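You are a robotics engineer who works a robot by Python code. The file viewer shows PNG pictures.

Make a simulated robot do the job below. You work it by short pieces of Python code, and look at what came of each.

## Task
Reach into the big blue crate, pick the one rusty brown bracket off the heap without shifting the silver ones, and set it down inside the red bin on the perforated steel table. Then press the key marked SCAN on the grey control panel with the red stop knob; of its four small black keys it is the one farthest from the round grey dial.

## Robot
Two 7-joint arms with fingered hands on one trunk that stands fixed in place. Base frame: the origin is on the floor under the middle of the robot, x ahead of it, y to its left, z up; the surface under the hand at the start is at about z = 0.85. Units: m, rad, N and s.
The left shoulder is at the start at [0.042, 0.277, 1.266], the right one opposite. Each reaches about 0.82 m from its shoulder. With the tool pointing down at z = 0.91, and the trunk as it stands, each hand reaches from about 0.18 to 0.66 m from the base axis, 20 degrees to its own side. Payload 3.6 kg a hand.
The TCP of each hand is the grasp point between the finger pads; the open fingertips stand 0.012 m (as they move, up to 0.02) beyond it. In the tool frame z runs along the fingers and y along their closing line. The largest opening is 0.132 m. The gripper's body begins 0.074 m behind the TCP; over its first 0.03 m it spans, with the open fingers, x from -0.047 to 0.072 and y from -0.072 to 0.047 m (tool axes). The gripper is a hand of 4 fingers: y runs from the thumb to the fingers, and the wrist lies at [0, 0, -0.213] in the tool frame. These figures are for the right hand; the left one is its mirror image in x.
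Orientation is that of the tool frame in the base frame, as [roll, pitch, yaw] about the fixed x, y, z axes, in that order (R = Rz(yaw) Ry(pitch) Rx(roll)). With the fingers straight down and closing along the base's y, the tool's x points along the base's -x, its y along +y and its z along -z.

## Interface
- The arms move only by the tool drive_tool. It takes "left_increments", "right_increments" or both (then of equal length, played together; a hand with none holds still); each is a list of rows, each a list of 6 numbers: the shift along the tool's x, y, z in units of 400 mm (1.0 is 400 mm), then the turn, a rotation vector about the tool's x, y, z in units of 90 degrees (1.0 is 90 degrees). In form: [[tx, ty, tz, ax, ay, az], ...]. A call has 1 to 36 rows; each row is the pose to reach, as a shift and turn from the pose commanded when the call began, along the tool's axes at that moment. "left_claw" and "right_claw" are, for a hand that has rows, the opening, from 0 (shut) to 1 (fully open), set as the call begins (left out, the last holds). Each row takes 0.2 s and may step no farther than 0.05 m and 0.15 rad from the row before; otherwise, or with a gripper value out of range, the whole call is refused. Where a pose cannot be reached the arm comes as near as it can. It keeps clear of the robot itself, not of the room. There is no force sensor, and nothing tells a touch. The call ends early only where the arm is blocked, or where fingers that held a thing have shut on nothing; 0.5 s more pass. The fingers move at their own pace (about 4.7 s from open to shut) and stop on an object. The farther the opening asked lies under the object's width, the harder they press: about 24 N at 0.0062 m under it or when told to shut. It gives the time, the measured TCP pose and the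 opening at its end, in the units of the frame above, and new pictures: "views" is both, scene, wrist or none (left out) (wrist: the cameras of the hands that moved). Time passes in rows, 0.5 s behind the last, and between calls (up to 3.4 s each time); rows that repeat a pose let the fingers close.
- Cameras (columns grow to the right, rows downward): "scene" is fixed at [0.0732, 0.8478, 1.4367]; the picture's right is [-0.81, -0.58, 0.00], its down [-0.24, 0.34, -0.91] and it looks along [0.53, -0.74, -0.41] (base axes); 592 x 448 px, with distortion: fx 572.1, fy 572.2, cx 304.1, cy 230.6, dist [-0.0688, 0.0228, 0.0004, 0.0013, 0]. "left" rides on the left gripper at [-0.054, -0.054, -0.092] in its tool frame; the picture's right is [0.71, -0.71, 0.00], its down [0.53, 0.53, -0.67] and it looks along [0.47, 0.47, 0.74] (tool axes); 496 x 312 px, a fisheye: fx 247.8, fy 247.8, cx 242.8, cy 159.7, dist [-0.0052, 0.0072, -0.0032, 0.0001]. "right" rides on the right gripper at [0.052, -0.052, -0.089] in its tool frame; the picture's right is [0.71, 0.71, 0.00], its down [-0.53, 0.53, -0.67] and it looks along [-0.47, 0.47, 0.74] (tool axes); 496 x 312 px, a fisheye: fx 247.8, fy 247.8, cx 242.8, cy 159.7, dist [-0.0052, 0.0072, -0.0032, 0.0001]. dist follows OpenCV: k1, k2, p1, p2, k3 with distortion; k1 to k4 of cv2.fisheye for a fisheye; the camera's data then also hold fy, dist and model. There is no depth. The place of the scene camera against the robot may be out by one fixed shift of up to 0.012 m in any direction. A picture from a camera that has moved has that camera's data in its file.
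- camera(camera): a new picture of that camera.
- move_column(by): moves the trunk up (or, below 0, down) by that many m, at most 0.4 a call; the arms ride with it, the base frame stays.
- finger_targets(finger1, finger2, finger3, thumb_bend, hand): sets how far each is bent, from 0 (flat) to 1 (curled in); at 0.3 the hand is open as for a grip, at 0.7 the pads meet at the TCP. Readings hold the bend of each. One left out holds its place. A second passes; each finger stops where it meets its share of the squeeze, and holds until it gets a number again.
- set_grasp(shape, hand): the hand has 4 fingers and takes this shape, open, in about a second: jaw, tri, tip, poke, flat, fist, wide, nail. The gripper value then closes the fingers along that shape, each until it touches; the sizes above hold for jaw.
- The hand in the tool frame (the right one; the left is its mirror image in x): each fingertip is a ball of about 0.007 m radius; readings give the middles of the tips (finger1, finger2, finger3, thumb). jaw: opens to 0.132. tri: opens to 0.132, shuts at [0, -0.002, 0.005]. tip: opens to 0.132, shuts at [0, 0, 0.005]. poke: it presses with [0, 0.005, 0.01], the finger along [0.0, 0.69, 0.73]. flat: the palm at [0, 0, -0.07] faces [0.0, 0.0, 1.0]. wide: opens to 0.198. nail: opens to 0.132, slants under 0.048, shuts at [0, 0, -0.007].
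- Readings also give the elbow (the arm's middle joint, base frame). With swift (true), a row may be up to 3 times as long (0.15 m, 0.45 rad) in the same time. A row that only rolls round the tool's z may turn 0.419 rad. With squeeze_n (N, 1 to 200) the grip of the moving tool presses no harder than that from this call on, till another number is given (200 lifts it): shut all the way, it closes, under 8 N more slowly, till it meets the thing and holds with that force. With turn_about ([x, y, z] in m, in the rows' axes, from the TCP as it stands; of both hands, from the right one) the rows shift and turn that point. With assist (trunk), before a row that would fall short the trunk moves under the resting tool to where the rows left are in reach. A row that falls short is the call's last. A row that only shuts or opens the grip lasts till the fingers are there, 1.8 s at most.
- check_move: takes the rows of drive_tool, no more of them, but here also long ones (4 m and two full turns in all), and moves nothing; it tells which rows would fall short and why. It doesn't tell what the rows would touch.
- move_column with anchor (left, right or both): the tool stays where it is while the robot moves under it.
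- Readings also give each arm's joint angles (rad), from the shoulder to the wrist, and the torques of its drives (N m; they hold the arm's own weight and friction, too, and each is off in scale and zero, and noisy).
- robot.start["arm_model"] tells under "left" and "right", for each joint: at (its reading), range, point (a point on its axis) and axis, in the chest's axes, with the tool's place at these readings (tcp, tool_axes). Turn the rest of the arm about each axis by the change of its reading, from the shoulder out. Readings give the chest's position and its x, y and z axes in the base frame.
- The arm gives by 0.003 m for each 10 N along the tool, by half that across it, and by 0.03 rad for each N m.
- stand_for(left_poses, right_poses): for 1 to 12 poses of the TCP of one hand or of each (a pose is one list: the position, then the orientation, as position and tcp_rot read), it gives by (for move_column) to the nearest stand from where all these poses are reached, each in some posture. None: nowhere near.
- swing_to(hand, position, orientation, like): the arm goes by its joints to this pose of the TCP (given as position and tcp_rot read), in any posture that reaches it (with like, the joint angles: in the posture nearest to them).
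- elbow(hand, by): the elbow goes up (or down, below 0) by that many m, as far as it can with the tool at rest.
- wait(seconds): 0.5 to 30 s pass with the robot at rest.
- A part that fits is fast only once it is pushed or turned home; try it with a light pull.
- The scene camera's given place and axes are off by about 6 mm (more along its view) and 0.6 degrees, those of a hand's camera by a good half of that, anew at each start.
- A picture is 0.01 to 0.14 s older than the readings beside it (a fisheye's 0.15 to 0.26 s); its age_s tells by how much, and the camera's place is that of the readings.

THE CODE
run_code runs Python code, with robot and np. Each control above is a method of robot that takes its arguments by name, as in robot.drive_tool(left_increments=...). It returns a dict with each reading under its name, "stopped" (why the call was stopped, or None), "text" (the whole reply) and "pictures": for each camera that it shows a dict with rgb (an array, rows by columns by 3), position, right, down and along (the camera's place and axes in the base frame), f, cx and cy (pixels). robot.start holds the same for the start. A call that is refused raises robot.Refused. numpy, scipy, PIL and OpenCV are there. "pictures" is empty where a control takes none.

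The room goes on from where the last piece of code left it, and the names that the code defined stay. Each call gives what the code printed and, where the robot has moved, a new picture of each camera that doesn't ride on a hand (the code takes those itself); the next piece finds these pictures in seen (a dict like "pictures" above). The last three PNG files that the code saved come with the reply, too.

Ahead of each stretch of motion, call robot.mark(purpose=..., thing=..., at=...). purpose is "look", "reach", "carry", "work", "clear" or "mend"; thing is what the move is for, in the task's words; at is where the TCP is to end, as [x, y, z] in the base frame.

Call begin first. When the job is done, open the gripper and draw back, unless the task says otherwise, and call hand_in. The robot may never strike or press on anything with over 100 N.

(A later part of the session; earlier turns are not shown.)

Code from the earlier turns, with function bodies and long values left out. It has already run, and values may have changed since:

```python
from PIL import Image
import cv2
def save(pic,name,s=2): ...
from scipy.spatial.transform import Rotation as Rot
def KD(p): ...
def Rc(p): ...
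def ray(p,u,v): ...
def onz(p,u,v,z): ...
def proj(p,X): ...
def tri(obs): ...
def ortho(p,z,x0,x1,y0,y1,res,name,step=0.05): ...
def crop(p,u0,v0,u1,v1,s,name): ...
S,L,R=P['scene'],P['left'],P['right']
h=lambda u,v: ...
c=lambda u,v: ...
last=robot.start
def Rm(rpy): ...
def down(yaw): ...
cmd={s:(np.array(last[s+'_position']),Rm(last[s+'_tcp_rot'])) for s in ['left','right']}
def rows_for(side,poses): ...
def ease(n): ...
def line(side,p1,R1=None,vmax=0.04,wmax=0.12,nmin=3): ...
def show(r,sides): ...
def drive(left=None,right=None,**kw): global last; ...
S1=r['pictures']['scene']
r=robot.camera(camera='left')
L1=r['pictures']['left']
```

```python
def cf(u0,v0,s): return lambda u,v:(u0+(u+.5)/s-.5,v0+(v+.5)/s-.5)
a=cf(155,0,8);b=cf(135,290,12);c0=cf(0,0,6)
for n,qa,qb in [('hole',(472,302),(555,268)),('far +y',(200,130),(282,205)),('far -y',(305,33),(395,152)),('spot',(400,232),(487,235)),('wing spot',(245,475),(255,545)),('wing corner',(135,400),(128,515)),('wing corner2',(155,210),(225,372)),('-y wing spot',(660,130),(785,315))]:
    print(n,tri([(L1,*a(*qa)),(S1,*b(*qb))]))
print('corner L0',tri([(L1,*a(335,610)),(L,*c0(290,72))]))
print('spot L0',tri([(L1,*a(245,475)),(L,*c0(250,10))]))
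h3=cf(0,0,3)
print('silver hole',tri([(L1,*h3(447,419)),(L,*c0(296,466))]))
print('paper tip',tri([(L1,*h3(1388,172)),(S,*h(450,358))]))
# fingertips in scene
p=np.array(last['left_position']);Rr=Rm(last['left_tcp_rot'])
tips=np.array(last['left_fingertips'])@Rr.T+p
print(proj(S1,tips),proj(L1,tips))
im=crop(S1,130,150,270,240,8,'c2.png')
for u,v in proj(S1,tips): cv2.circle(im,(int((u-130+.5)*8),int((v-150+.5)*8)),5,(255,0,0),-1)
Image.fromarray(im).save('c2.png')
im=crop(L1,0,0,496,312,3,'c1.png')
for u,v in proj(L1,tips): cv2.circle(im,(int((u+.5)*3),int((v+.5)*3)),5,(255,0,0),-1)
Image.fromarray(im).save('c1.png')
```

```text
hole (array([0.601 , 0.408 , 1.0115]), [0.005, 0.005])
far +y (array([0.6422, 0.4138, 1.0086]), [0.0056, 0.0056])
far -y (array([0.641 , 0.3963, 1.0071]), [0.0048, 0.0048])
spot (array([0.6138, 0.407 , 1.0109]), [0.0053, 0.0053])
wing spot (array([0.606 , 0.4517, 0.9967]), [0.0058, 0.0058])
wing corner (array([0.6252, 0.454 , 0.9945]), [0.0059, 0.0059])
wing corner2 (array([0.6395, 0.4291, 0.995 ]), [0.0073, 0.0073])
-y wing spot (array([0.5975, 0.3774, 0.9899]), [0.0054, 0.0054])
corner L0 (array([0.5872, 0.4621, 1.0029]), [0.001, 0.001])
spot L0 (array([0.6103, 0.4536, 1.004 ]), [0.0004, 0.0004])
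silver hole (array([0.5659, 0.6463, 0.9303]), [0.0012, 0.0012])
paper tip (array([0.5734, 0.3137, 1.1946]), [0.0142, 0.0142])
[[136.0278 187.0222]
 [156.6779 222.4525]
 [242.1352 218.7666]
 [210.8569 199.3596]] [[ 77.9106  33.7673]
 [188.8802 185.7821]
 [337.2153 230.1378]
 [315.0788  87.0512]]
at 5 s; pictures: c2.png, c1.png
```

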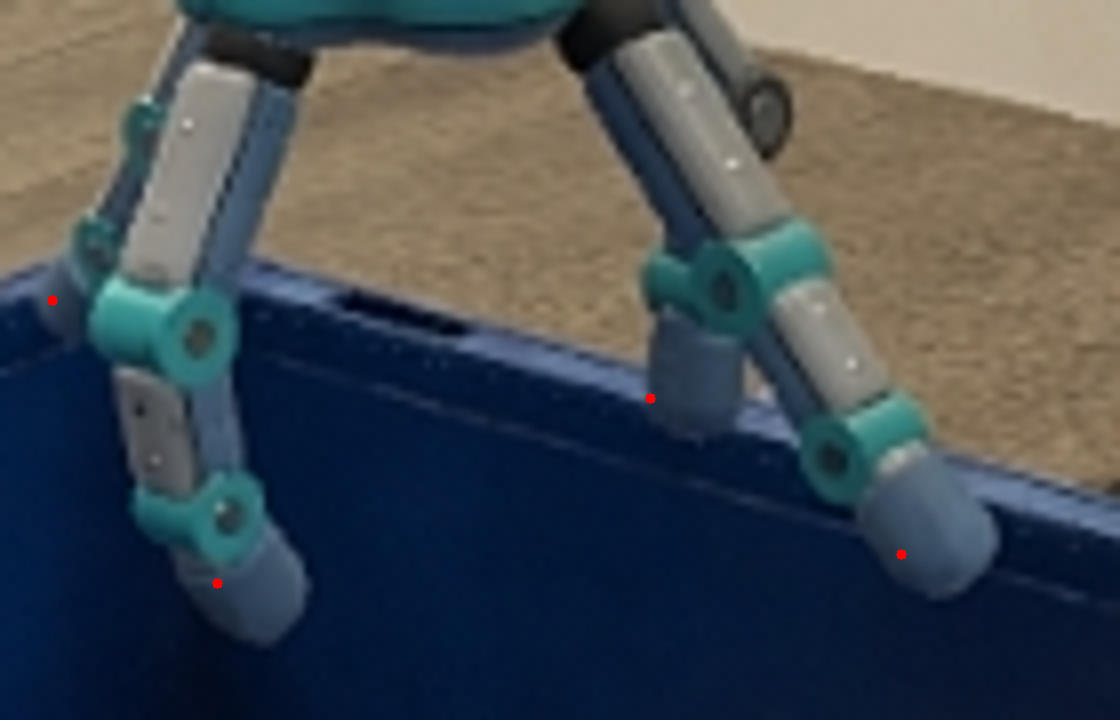

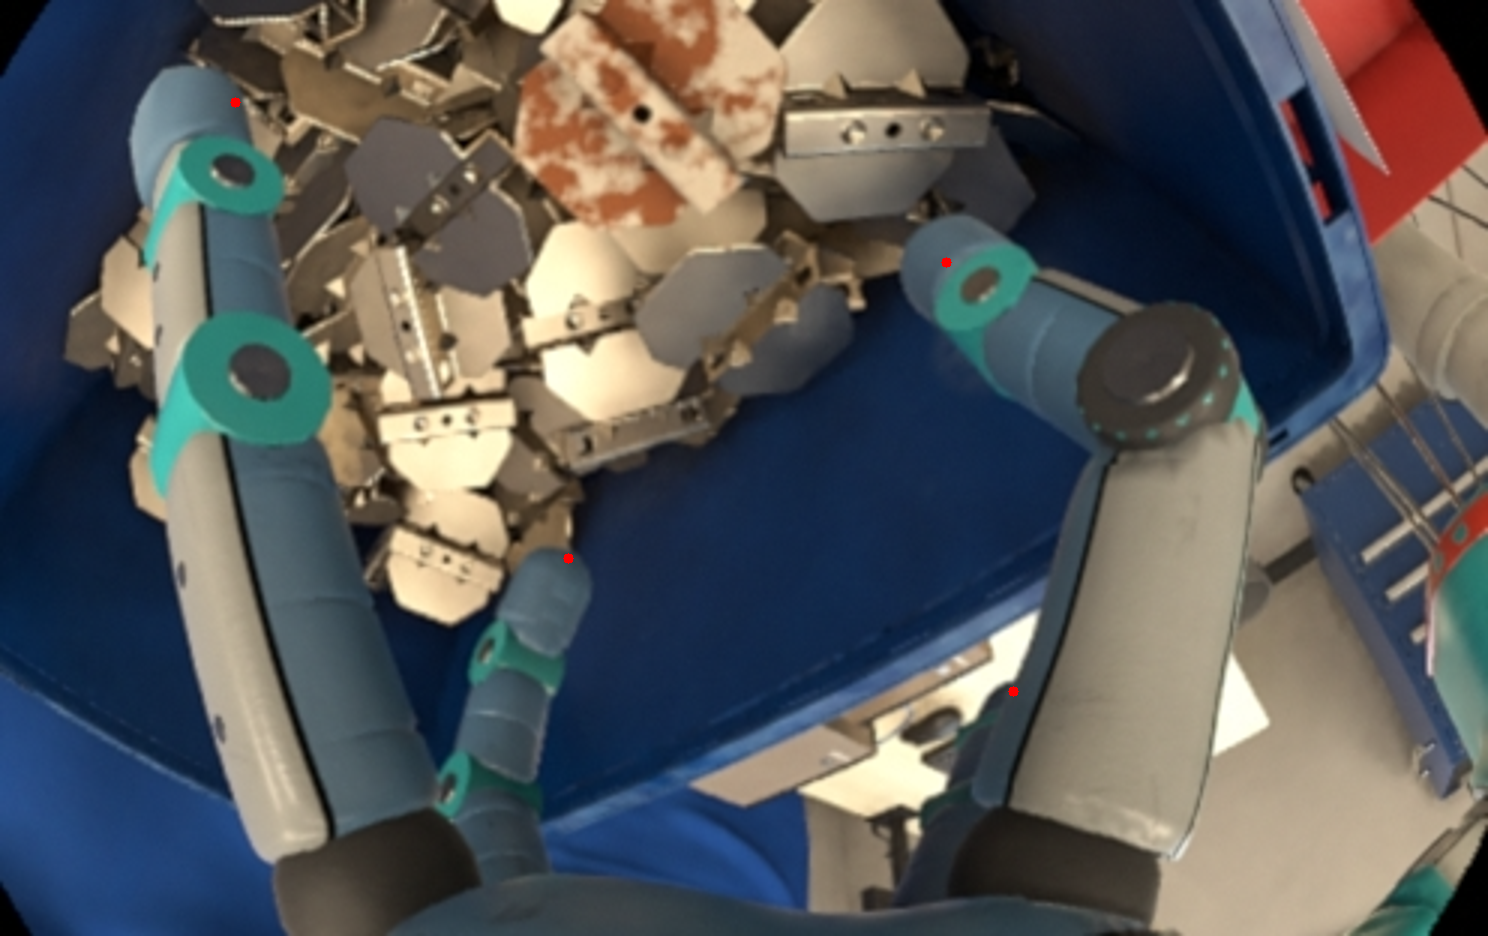

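```python
def tipsW(r,s): return np.array(r[s+'_fingertips'])@Rm(r[s+'_tcp_rot']).T+np.array(r[s+'_position'])
def ballpts(p,X,rad):
    d=X-p['position'];D=np.linalg.norm(d);d/=D;e1=np.cross(d,[1,0,0.]);e1/=np.linalg.norm(e1);e2=np.cross(d,e1)
    t=np.linspace(0,2*np.pi,40); k=np.tan(np.arcsin(rad/D))*D
    return proj(p,X+k*(np.outer(np.cos(t),e1)+np.outer(np.sin(t),e2)))
def tipsheet(items,name,s=6,w=30):
    rows=[]
    for p,T in items:
        row=[]
        pad=np.pad(p['rgb'],((60,60),(60,60),(0,0)))
        for X in T:
            u,v=np.round(proj(p,X)[0]).astype(int)
            im=np.array(Image.fromarray(pad[v+60-w:v+60+w,u+60-w:u+60+w]).resize((2*w*s,2*w*s),Image.BICUBIC))
            for q in ballpts(p,X,0.007): cv2.circle(im,(int((q[0]-u+w+.5)*s),int((q[1]-v+w+.5)*s)),1,(255,0,0),-1)
            cv2.putText(im,'%d,%d'%(u-w,v-w),(2,14),0,0.5,(255,255,0),1)
            row.append(im)
        rows.append(np.hstack(row))
    Image.fromarray(np.vstack(rows)).save(name)
st=robot.start
for s,p in [('left',L),('right',R)]:
    Rt=Rm(st[s+'_tcp_rot']);print(Rt.T@(p['position']-st[s+'_position']))
camL=Rm(st['left_tcp_rot']).T@(L['position']-st['left_position']); RcL=Rm(st['left_tcp_rot']).T@Rc(L)
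camR=Rm(st['right_tcp_rot']).T@(R['position']-st['right_position']); RcR=Rm(st['right_tcp_rot']).T@Rc(R)
def toolpose(p,s):
    cam,Rct=(camL,RcL) if s=='left' else (camR,RcR)
    Rt=Rc(p)@Rct.T; return p['position']-Rt@cam,Rt
pt,Rt=toolpose(L1,'left');print(pt)
r1=last
tipsheet([(L,tipsW(st,'left')),(L1,np.array(r1['left_fingertips'])@Rt.T+pt),(R,tipsW(st,'right'))],'c1.png')
```

```text
[-0.0535 -0.0546 -0.0942]
[ 0.0537 -0.0531 -0.09  ]
[0.5732 0.4021 1.1716]
at 5 s; pictures: c1.png
```

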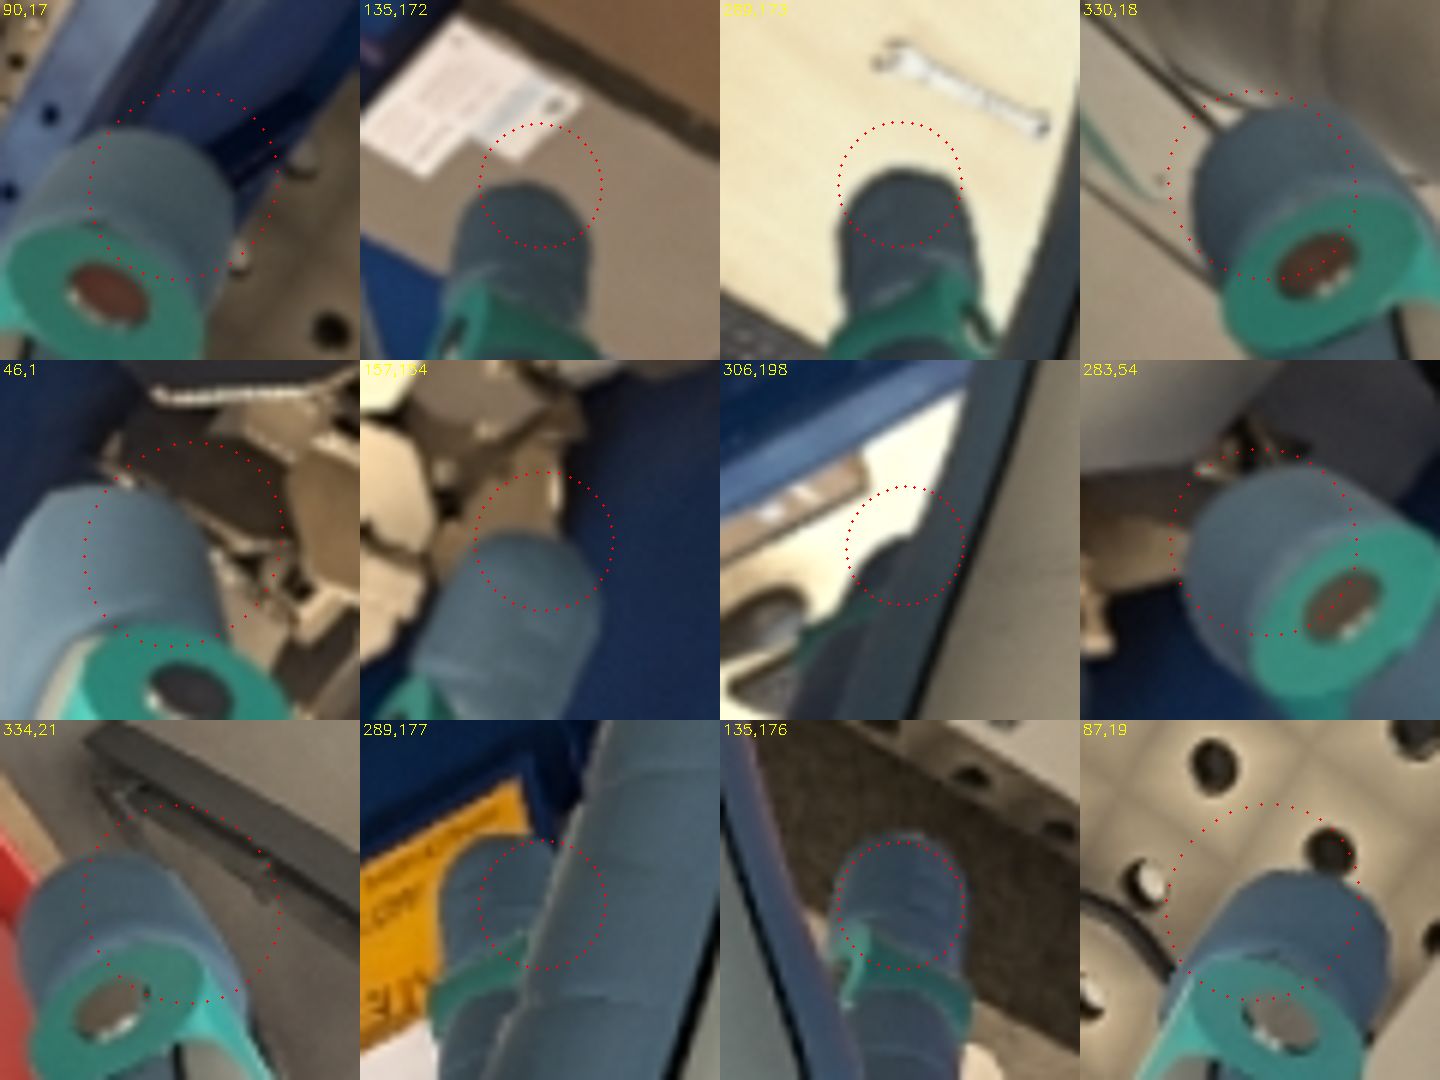

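```python
from scipy.optimize import least_squares
def toolcam(p,s,x):
    cam,Rct=(camL,RcL) if s=='left' else (camR,RcR)
    Rn=Rot.from_rotvec(x[3:6]).as_matrix()@Rct
    q=dict(p);q['position']=cam+x[:3];q['right'],q['down'],q['along']=Rn.T;return q
J=np.array([[0.073,0,0.005],[0,0.073,0.005],[-0.073,0,0.005],[0,-0.073,0.005]]);JL=J*[-1,1,1]
obsL=[(JL[0],cf(90,17,6)(135,228)),(JL[1],cf(135,172,6)(164,247)),(JL[2],cf(289,173,6)(183,232)),(JL[3],cf(330,18,6)(212,203)),
      (np.array([-0.094,0,-0.007]),cf(46,1,6)(108,230)),(np.array([0,0.0458,0.005]),cf(157,154,6)(169,243)),(np.array([0,-0.0458,0.005]),cf(283,54,6)(200,200))]
obsR=[(J[0],cf(334,21,6)(112,225)),(J[1],cf(289,177,6)(145,180)),(J[2],cf(135,176,6)(180,180)),(J[3],cf(87,19,6)(217,245))]
cal={}
for s,p,obs in [('left',L,obsL),('right',R,obsR)]:
    f=lambda x:np.r_[np.concatenate([proj(toolcam(p,s,x),X)[0]-uv for X,uv in obs])/1.2,x[:3]/0.004,x[3:]/0.006]
    o=least_squares(f,np.zeros(6),x_scale=0.001);cal[s]=o.x;print(s,o.x,np.round(o.fun,1))
def fix(p,s):
    pt,Rt=toolpose(p,s);q=toolcam(p,s,cal[s]);q['position']=pt+Rt@q['position']
    for k in ['right','down','along']:q[k]=Rt@q[k]
    return q
Lf,L1f,Rf=fix(L,'left'),fix(L1,'left'),fix(R,'right')
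print('corner L0',tri([(L1f,*a(335,610)),(Lf,*c0(290,72))]))
print('spot L0',tri([(L1f,*a(245,475)),(Lf,*c0(250,10))]))
print('silver hole',tri([(L1f,*h3(447,419)),(Lf,*c0(296,466))]))
# scene cam: fit on fingertips + epipolar
pt,Rt=toolpose(L1,'left');T=np.array(r1['left_fingertips'])@Rt.T+pt
cs=cf(130,150,8)
sob=[(T[1],cs(262,600)),(T[2],cs(945,545)),(T[3],cs(695,397))]
pairs=[(L1f,a(472,302),b(555,268)),(L1f,a(200,130),b(282,205)),(L1f,a(305,33),b(395,152)),(L1f,a(400,232),b(487,235)),(Rf,h(278,202),h(700,496)),(Rf,h(361,198),h(717,531)),(Rf,h(456,172),h(806,503)),(Rf,h(650,337),h(678,617))]
def scam(p,x):
    q=dict(p);q['position']=p['position']+x[:3];q['right'],q['down'],q['along']=(Rot.from_rotvec(x[3:]).as_matrix()@Rc(p)).T;return q
def epi(p,uv,q,uv2):
    n=np.cross(ray(p,*uv),ray(q,*uv2));return (p['position']-q['position'])@n/np.linalg.norm(n)
f=lambda x:np.r_[np.concatenate([proj(scam(S,x),X)[0]-uv for X,uv in sob])/1.0,[epi(p,uv,scam(S,x),uv2)/0.002 for p,uv,uv2 in pairs],x[:3]/0.008,x[3:]/0.008]
o=least_squares(f,np.zeros(6),x_scale=0.001);cal['scene']=o.x;print(o.x,np.round(o.fun,1))
Sf=scam(S,o.x)
for n,qa,qb in [('hole',(472,302),(555,268)),('far +y',(200,130),(282,205)),('far -y',(305,33),(395,152)),('spot',(400,232),(487,235)),('wing spot',(245,475),(255,545)),('wing corner',(135,400),(128,515)),('wing corner2',(155,210),(225,372)),('-y wing spot',(660,130),(785,315))]:
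    print(n,tri([(L1f,*a(*qa)),(Sf,*b(*qb))]))
for p,uv,uv2 in pairs[4:]: print(tri([(p,*uv),(Sf,*uv2)]))
```

```text
left [ 0.0009 -0.0004  0.0057  0.0084 -0.0026  0.0094] [ 1.   0.3  0.5 -1.1  0.6 -0.7 -0.3  0.4 -2.  -1.7  0.5 -1.  -0.6  2.6
  0.2 -0.1  1.4  1.4 -0.4  1.6]
right [ 0.0061 -0.003  -0.0068  0.0022  0.0016 -0.0014] [ 0.4  0.2  0.3 -0.5 -0.  -0.  -0.6  0.   1.5 -0.7 -1.7  0.4  0.3 -0.2]
corner L0 (array([0.5887, 0.4577, 0.9971]), [0.0007, 0.0007])
spot L0 (array([0.6116, 0.449 , 0.9984]), [0.0013, 0.0013])
silver hole (array([0.5692, 0.6401, 0.9239]), [0.0002, 0.0002])
[ 0.0053  0.0037  0.0008  0.0044 -0.0031 -0.0006] [-0.  -1.7  0.1  1.2 -0.6  0.3  0.1 -0.1  0.6 -0.1 -0.   0.6 -0.5  0.2
  0.7  0.5  0.1  0.5 -0.4 -0.1]
hole (array([0.6053, 0.4082, 1.0101]), [0.0001, 0.0001])
far +y (array([0.6463, 0.414 , 1.0066]), [0.0001, 0.0001])
far -y (array([0.6449, 0.3966, 1.0056]), [0.0006, 0.0006])
spot (array([0.618 , 0.4073, 1.0094]), [0.0001, 0.0001])
wing spot (array([0.6108, 0.4517, 0.9943]), [0.0004, 0.0004])
wing corner (array([0.6299, 0.454 , 0.9919]), [0.0004, 0.0004])
wing corner2 (array([0.6439, 0.4291, 0.9926]), [0.0017, 0.0017])
-y wing spot (array([0.6016, 0.378 , 0.9891]), [0.0004, 0.0004])
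(array([ 0.6321, -0.0878,  0.8999]), [0.0, 0.0])
(array([ 0.5767, -0.0304,  0.8995]), [0.0006, 0.0006])
(array([ 0.4731, -0.0066,  0.971 ]), [0.0005, 0.0005])
(array([0.4644, 0.2231, 0.9715]), [0.0002, 0.0002])
at 5 s; pictures: none, as the robot has not moved
```

```python
print('near silver wing corner',tri([(L1f,*h3(636,318)),(Lf,*c0(425,262))]),tri([(L1f,*a(800,655)),(Lf,*c0(497,52))]),tri([(L1f,*a(605,675)),(Lf,*c0(415,85))]))
e0=(onz(L1f,*a(200,130),1.006)+onz(L1f,*a(305,33),1.006))/2;e1=(onz(L1f,*a(638,572),1.014)+onz(L1f,*a(748,482),1.014))/2
print(e0,e1,np.degrees(np.arctan2(*(e0-e1)[[1,0]])))
cmd['left']=(toolpose(L1,'left')[0],cmd['left'][1])
Rg=Rot.from_euler('z',np.radians(-4)).as_matrix()@Rot.from_euler('x',np.radians(3.5)).as_matrix()@down(0)
print(Rg[:,2])
top=np.array([0.605,0.408,1.010])
robot.mark(purpose='reach',thing='rusty brown bracket',at=[0.605,0.408,1.007])
ps=line('left',top-Rg[:,2]*0.04,Rg,vmax=0.024)
print(len(ps),robot.check_move(left_increments=rows_for('left',ps))['text'])
r=drive(left=ps,left_claw=0.33,views='both');r2=r
L2=robot.camera(camera='left')['pictures']['left'];L2f=fix(L2,'left');print(toolpose(L2,'left')[0])
S2=robot.camera(camera='scene')['pictures']['scene']
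save(L2,'l1.png',3);crop(S2,110,240,270,360,6,'c2.png')
```

```text
near silver wing corner (array([0.5356, 0.5035, 0.9542]), [0.0055, 0.0055]) (array([0.5314, 0.4213, 0.9848]), [0.0001, 0.0001]) (array([0.5506, 0.4432, 0.9869]), [0.0002, 0.0002])
[0.6454 0.4052 1.006 ] [0.5644 0.4104 1.014 ] -3.686698613423127
[ 0.0043  0.0609 -0.9981]
9 every row is in reach
left fingertips at the last pose, as now bent (base frame): [[0.697, 0.398, 1.057], [0.608, 0.45, 1.048], [0.511, 0.41, 1.057], [0.602, 0.359, 1.043]]
t 6.8 stopped None
  left position [0.6046, 0.4033, 1.0496]
  left tcp_rot [3.084, 0.001, 3.084]
  left width 0.0426
  left bend [0.06, 0.57, 0.05, 0.57]
  left fingertips [[-0.0956, 0.0003, -0.0098], [0.0004, 0.0284, 0.0056], [0.0968, 0.0004, -0.01], [-0.0002, -0.028, 0.0051]]
  left joint angles [1.374, 0.869, -1.196, 0.833, -1.641, 1.585, -1.4]
  left joint torques [16.82, 4.57, 4.21, 0.32, -0.05, -0.05, -0.02]
  left elbow [0.3138, 0.4313, 1.2623]
  chest [0.0028, 0.0011, 1.2466]
[0.6046 0.4049 1.0487]
at 7 s; pictures: scene, l1.png, c2.png
```

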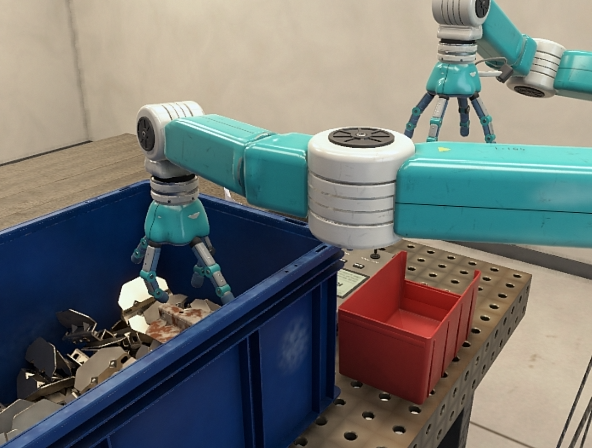

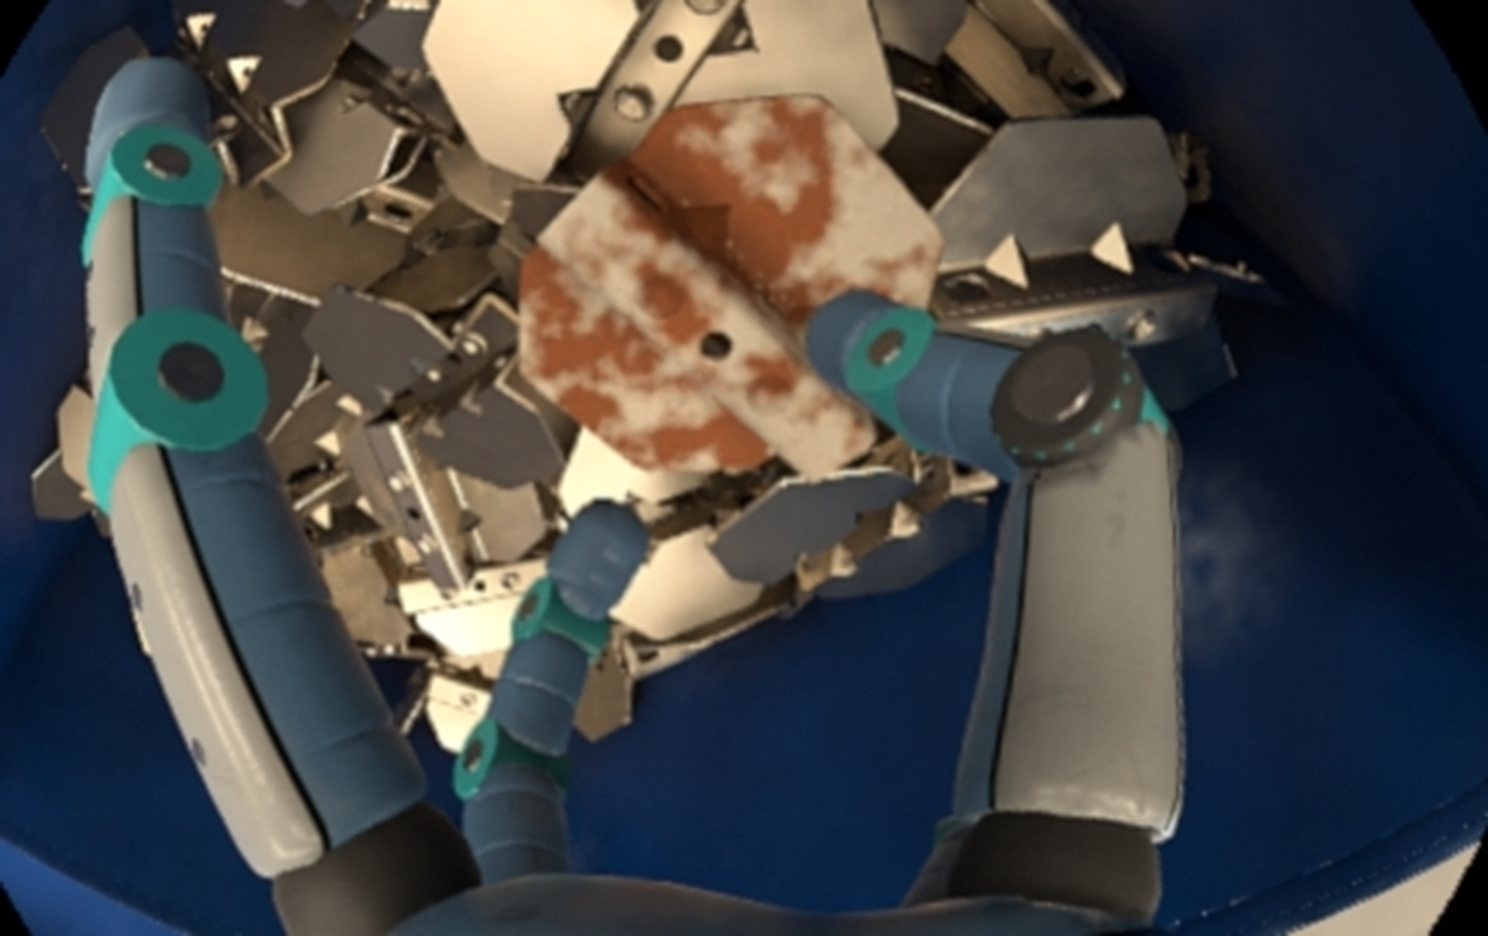

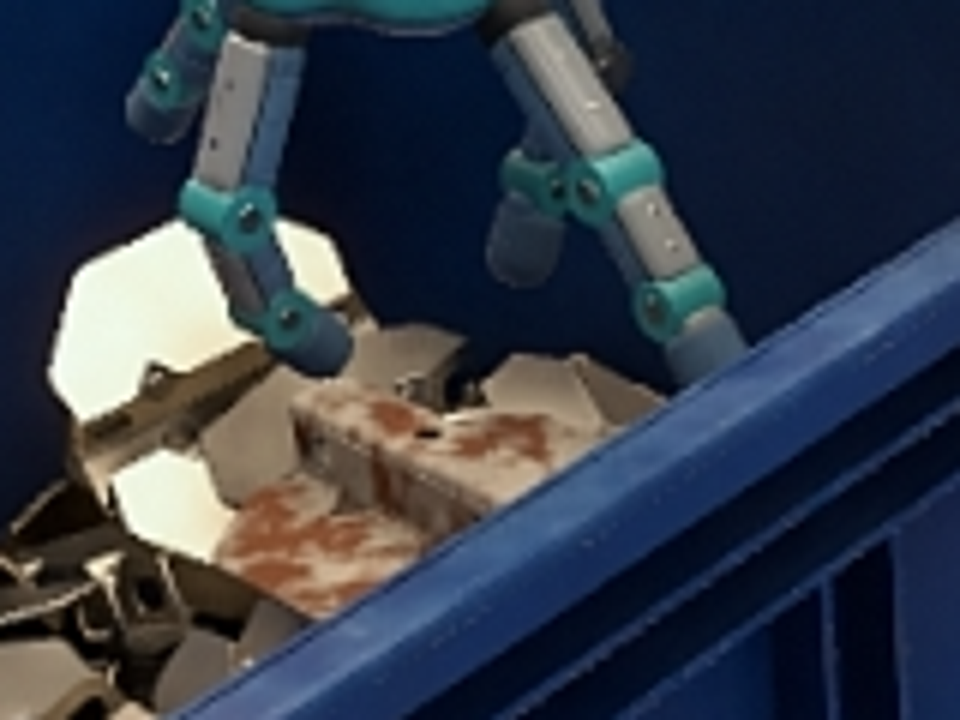

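```python
for n,qa,qb,q2 in [('hole',(472,302),(555,268),(716,345)),('far +y',(200,130),(282,205),(536,243)),('far -y',(305,33),(395,152),(603,173)),('spot',(400,232),(487,235),(660,293)),('wing spot',(245,475),(255,545),(577,405)),('wing corner',(135,400),(128,515),(519,366)),('near +y',(638,572),None,(815,482)),('near -y',(748,482),None,(878,440)),('-y wing corner',(862,170),None,(944,237))]:
    print(n,tri([(L1f,*a(*qa)),(L2f,*h3(*q2))]), tri([(L2f,*h3(*q2)),(Sf,*b(*qb))]) if qb else '')
pt,Rt=toolpose(L2,'left');T=np.array(r2['left_fingertips'])@Rt.T+pt;print(T)
S2f=scam(S2,cal['scene'])
tipsheet([(L2f,T),(S2f,T)],'c1.png')
ortho(L2f,1.010,0.50,0.72,0.30,0.52,0.00025,'o1.png',0.02)
crop(L2,160,20,330,170,6,'c2.png')
```

```text
hole (array([0.6052, 0.408 , 1.0104]), [0.0, 0.0]) (array([0.6052, 0.4083, 1.0102]), [0.0002, 0.0002])
far +y (array([0.6458, 0.4132, 1.0096]), [0.0003, 0.0003]) (array([0.6454, 0.4144, 1.0071]), [0.0001, 0.0001])
far -y (array([0.6439, 0.396 , 1.0046]), [0.0007, 0.0007]) (array([0.6443, 0.3962, 1.0055]), [0.0013, 0.0013])
spot (array([0.6184, 0.4094, 1.0029]), [0.0007, 0.0007]) (array([0.6199, 0.4065, 1.0084]), [0.0007, 0.0007])
wing spot (array([0.6118, 0.4533, 0.9924]), [0.001, 0.001]) (array([0.6122, 0.4516, 0.9939]), [0.0013, 0.0013])
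wing corner (array([0.63  , 0.4545, 0.9911]), [0.0001, 0.0001]) (array([0.6299, 0.4538, 0.9918]), [0.0002, 0.0002])
near +y (array([0.5644, 0.4209, 1.0109]), [0.0001, 0.0001]) 
near -y (array([0.5633, 0.402 , 1.0111]), [0.0004, 0.0004]) 
-y wing corner (array([0.5791, 0.364 , 0.9884]), [0.0005, 0.0005]) 
[[0.6999 0.3985 1.0587]
 [0.606  0.4335 1.0447]
 [0.5079 0.4109 1.0586]
 [0.603  0.3772 1.0421]]
at 7 s; pictures: c1.png, o1.png, c2.png
```

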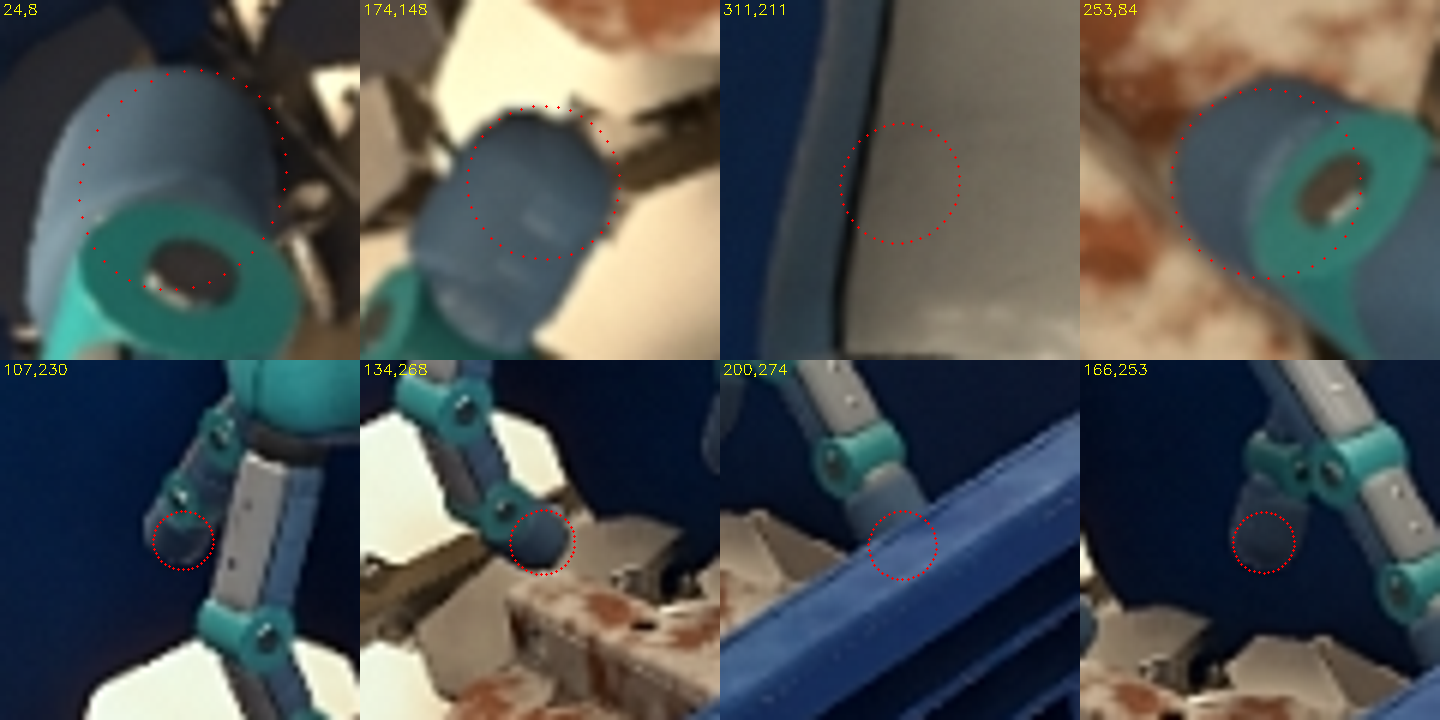

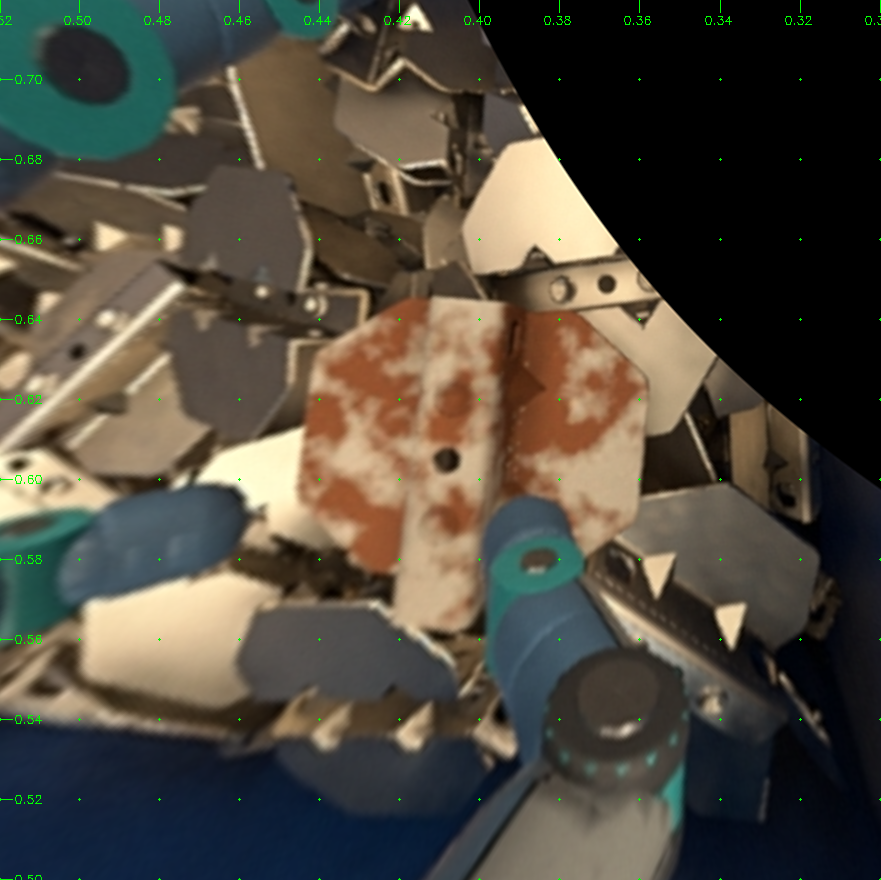

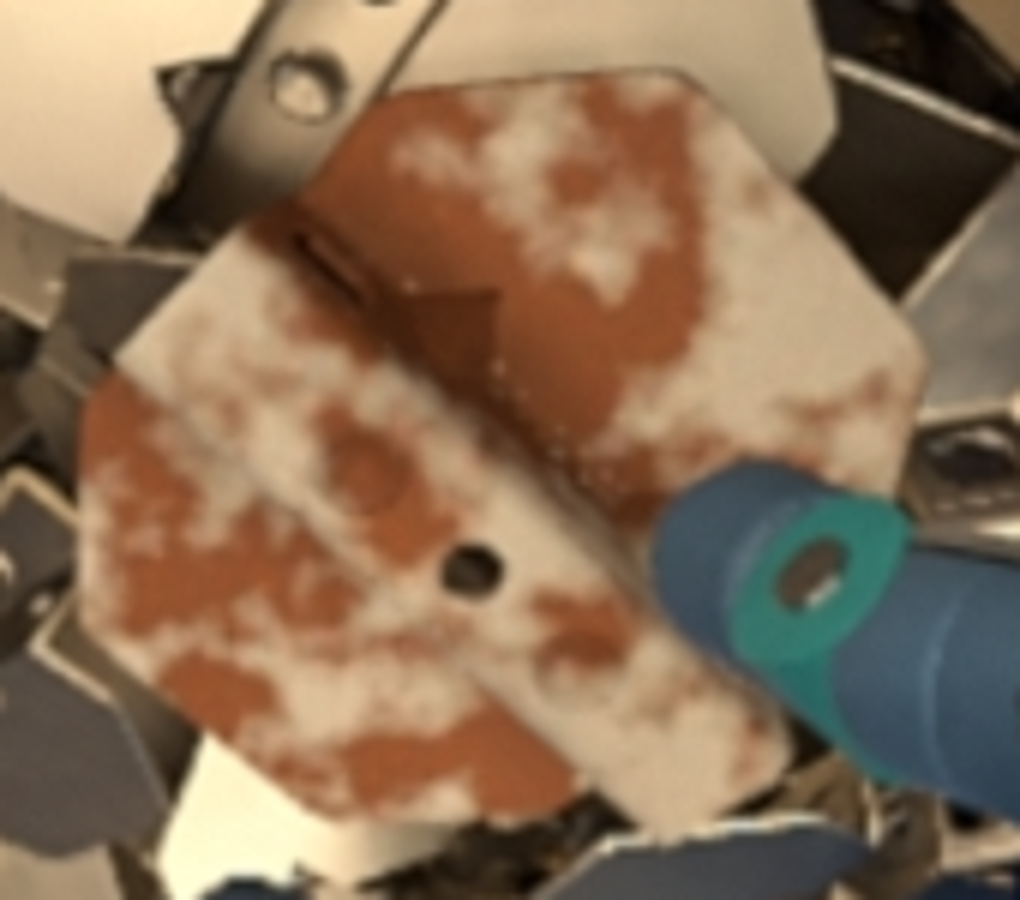

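```python
off=cmd['left'][0]-toolpose(L2,'left')[0];print(off)
g=np.array([0.6048,0.4085,1.0062])
robot.mark(purpose='reach',thing='rusty brown bracket',at=g.tolist())
r=drive(left=line('left',g+off,Rg,vmax=0.014),left_claw=0.26)
L3=robot.camera(camera='left')['pictures']['left'];print(toolpose(L3,'left')[0])
r=drive(left=[cmd['left']],left_claw=0.0,squeeze_n=15);r4=r
print(r['text'])
L4=robot.camera(camera='left')['pictures']['left'];L4f=fix(L4,'left');print(toolpose(L4,'left')[0])
S4=robot.camera(camera='scene')['pictures']['scene']
save(L3,'l0.png',2);save(L4,'l1.png',2);crop(S4,110,240,270,360,6,'c2.png')
```

```text
[0.0003 0.0007 0.0012]
t 8.3 stopped None
  left position [0.6043, 0.4079, 1.0064]
  left tcp_rot [3.082, 0.003, 3.078]
  left width 0.0345
  left bend [0.06, 0.6, 0.05, 0.6]
  left fingertips [[-0.0959, 0.0003, -0.0096], [0.0003, 0.0235, 0.0056], [0.096, 0.0, -0.0086], [0.0001, -0.0235, 0.0046]]
  left joint angles [1.311, 0.843, -1.208, 0.808, -1.653, 1.51, -1.414]
  left joint torques [16.4, 5.56, 3.87, 0.65, 0.05, -0.06, 0.01]
  left elbow [0.3154, 0.4256, 1.2414]
  chest [0.0028, 0.001, 1.2466]
[0.6046 0.4086 1.007 ]
t 10.0 stopped None
  left position [0.6043, 0.4078, 1.0062]
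  left tcp_rot [3.082, 0.003, 3.078]
  left width 0.0162
  left bend [0.16, 0.66, 0.17, 0.65]
  left fingertips [[-0.0879, -0.0008, -0.001], [0.0004, 0.014, 0.0052], [0.086, 0.0003, -0.0008], [0.0004, -0.0139, 0.0053]]
  left joint angles [1.311, 0.843, -1.208, 0.808, -1.653, 1.51, -1.414]
  left joint torques [17.49, 5.34, 4.17, 0.44, -0.15, -0.06, 0.06]
  left elbow [0.3154, 0.4256, 1.2414]
  chest [0.0029, 0.0009, 1.2466]
time: 10.0
left_position: [0.6043, 0.4078, 1.0062]
left_tcp_rot: [3.082, 0.003, 3.078]
left_width: 0.0162
left_shape: tip
left_bend: [0.16, 0.66, 0.17, 0.65]
left_fingertips: [[-0.0879, -0.0008, -0.001], [0.0004, 0.014, 0.0052], [0.086, 0.0003, -0.0008], [0.0004, -0.0139, 0.0053]]
left_joint angles: [1.311, 0.843, -1.208, 0.808, -1.653, 1.51, -1.414]
left_joint torques: [17.49, 5.34, 4.17, 0.44, -0.15, -0.06, 0.06]
left_elbow: [0.3154, 0.4256, 1.2414]
right_position: [0.4181, -0.0372, 1.1862]
right_tcp_rot: [-3.142, 0.0, 3.141]
right_width: 0.1318
right_shape: jaw
right_bend: [0.3, 0.3, 0.3, 0.3]
right_fingertips: [[0.0715, -0.0004, 0.0044], [-0.0005, 0.0717, 0.0046], [-0.0722, 0.0002, 0.0054], [0.0001, -0.0734, 0.0054]]
right_joint angles: [1.534, 0.426, -0.827, 1.576, 1.569, -2.011, -0.126]
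right_joint torques: [13.35, 3.63, 5.3, 0.21, 0.01, 0.0, -0.05]
right_elbow: [0.3535, -0.2914, 1.2784]
left joints allow a turn about the tool's z of: [1.571, -4.363]
trunk travel left (down, up): [-0.524, 0.152]
chest position: [0.0029, 0.0009, 1.2466]
chest axes: [[1.0, 0.0, -0.0078], [0.0, 1.0, 0.0], [0.0078, 0.0, 1.0]]
[0.6045 0.4085 1.0068]
at 10 s; pictures: scene, l0.png, l1.png, c2.png
```

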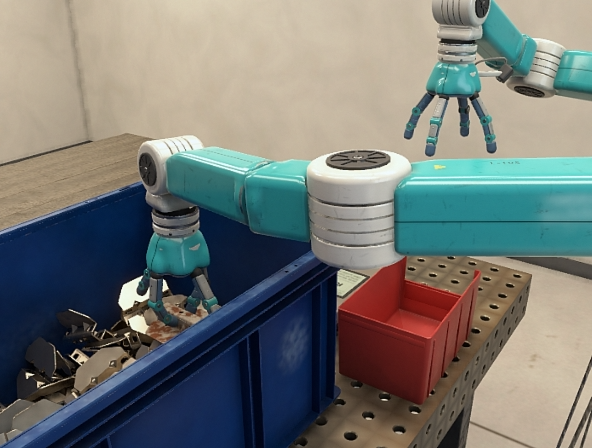

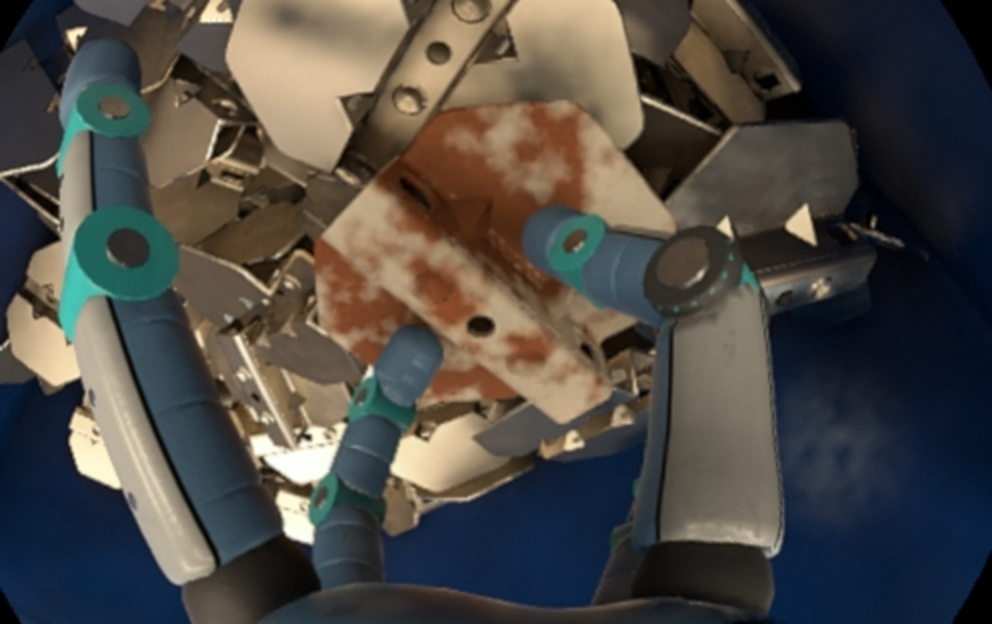

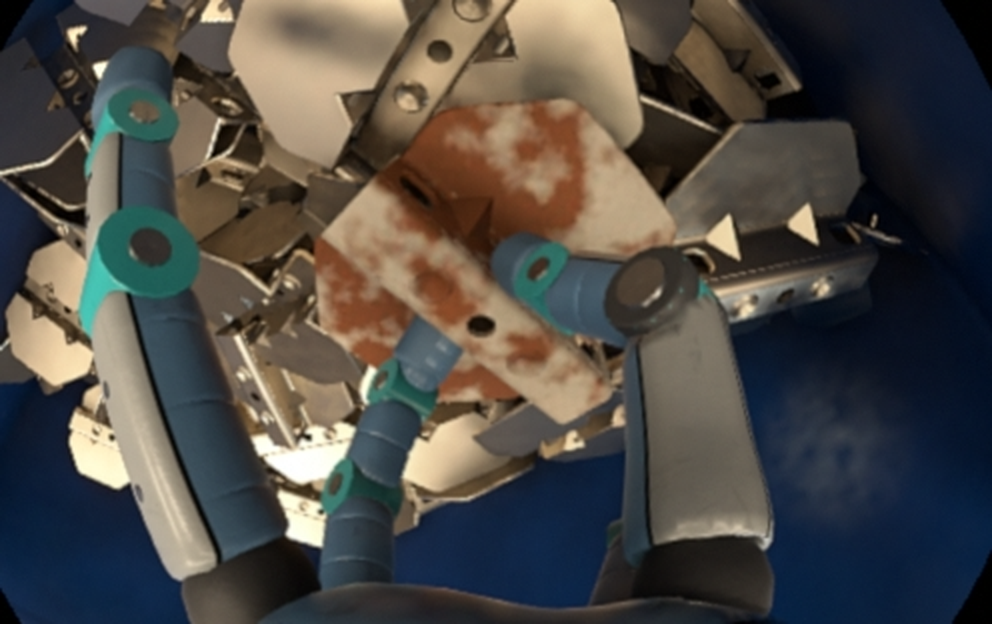

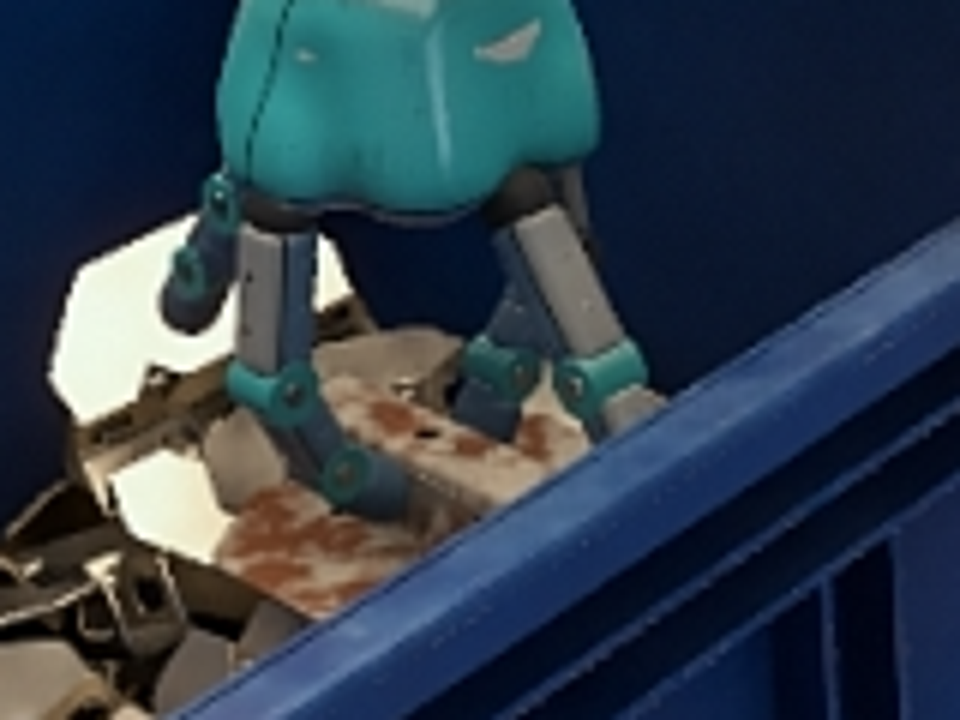

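```python
def ony(p,u,v,y):
    d=ray(p,u,v); return p['position']+d*(y-p['position'][1])/d[1]
for y in [0.255,0.235]:
    print(y,ony(Sf,*h(450,358),y),ony(Rf,*h(435,497),y),ony(Rf,*h(603,457),y),ony(L1f,*h3(1388,172),y),ony(L1f,*h3(1300,0),y))
print('bin rim S',[onz(Sf,*h(*q),0.971) for q in [(806,503),(678,617),(858,680),(957,541)]])
print('bin rim R',[onz(Rf,*h(*q),0.971) for q in [(456,172),(650,337),(614,20)]])
print('floor corner',tri([(Sf,*h(800,617)),(Rf,*h(480,123))]))
print('bin bottom S',[onz(Sf,*h(*q),0.848) for q in [(680,747),(842,808)]])
print('floor R',[onz(Rf,*h(*q),0.851) for q in [(480,123),(626,256),(582,25)]])
print('crate',[onz(Sf,*h(*q),1.12) for q in [(688,468),(295,360)]])
crop(S,325,235,495,415,6,'c1.png');crop(R,215,0,400,180,6,'c2.png')
ortho(Rf,0.85,0.28,0.80,-0.3,0.3,0.0006,'o1.png')
```

```text
0.255 [0.6526 0.255  1.1497] [0.7951 0.255  0.9915] [0.5534 0.255  1.0418] [0.5013 0.255  1.1286] [0.5457 0.255  1.1179]
0.235 [0.6719 0.235  1.14  ] [0.77   0.235  1.0082] [0.5422 0.235  1.0556] [0.4742 0.235  1.1   ] [0.5283 0.235  1.087 ]
bin rim S [array([ 0.4724, -0.0063,  0.971 ]), array([0.4651, 0.2224, 0.971 ]), array([0.3193, 0.2199, 0.971 ]), array([ 0.3339, -0.0147,  0.971 ])]
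bin rim R [array([ 0.4736, -0.0064,  0.971 ]), array([0.4643, 0.2234, 0.971 ]), array([ 0.3276, -0.0138,  0.971 ])]
floor corner (array([0.4644, 0.0062, 0.8591]), [0.0004, 0.0004])
bin bottom S [array([0.4618, 0.2198, 0.848 ]), array([0.3241, 0.2112, 0.848 ])]
floor R [array([0.4668, 0.0082, 0.851 ]), array([0.4582, 0.221 , 0.851 ]), array([0.3399, 0.0024, 0.851 ])]
crate [array([0.4335, 0.2656, 1.12  ]), array([0.8167, 0.2707, 1.12  ])]
at 10 s; pictures: c1.png, c2.png, o1.png
```

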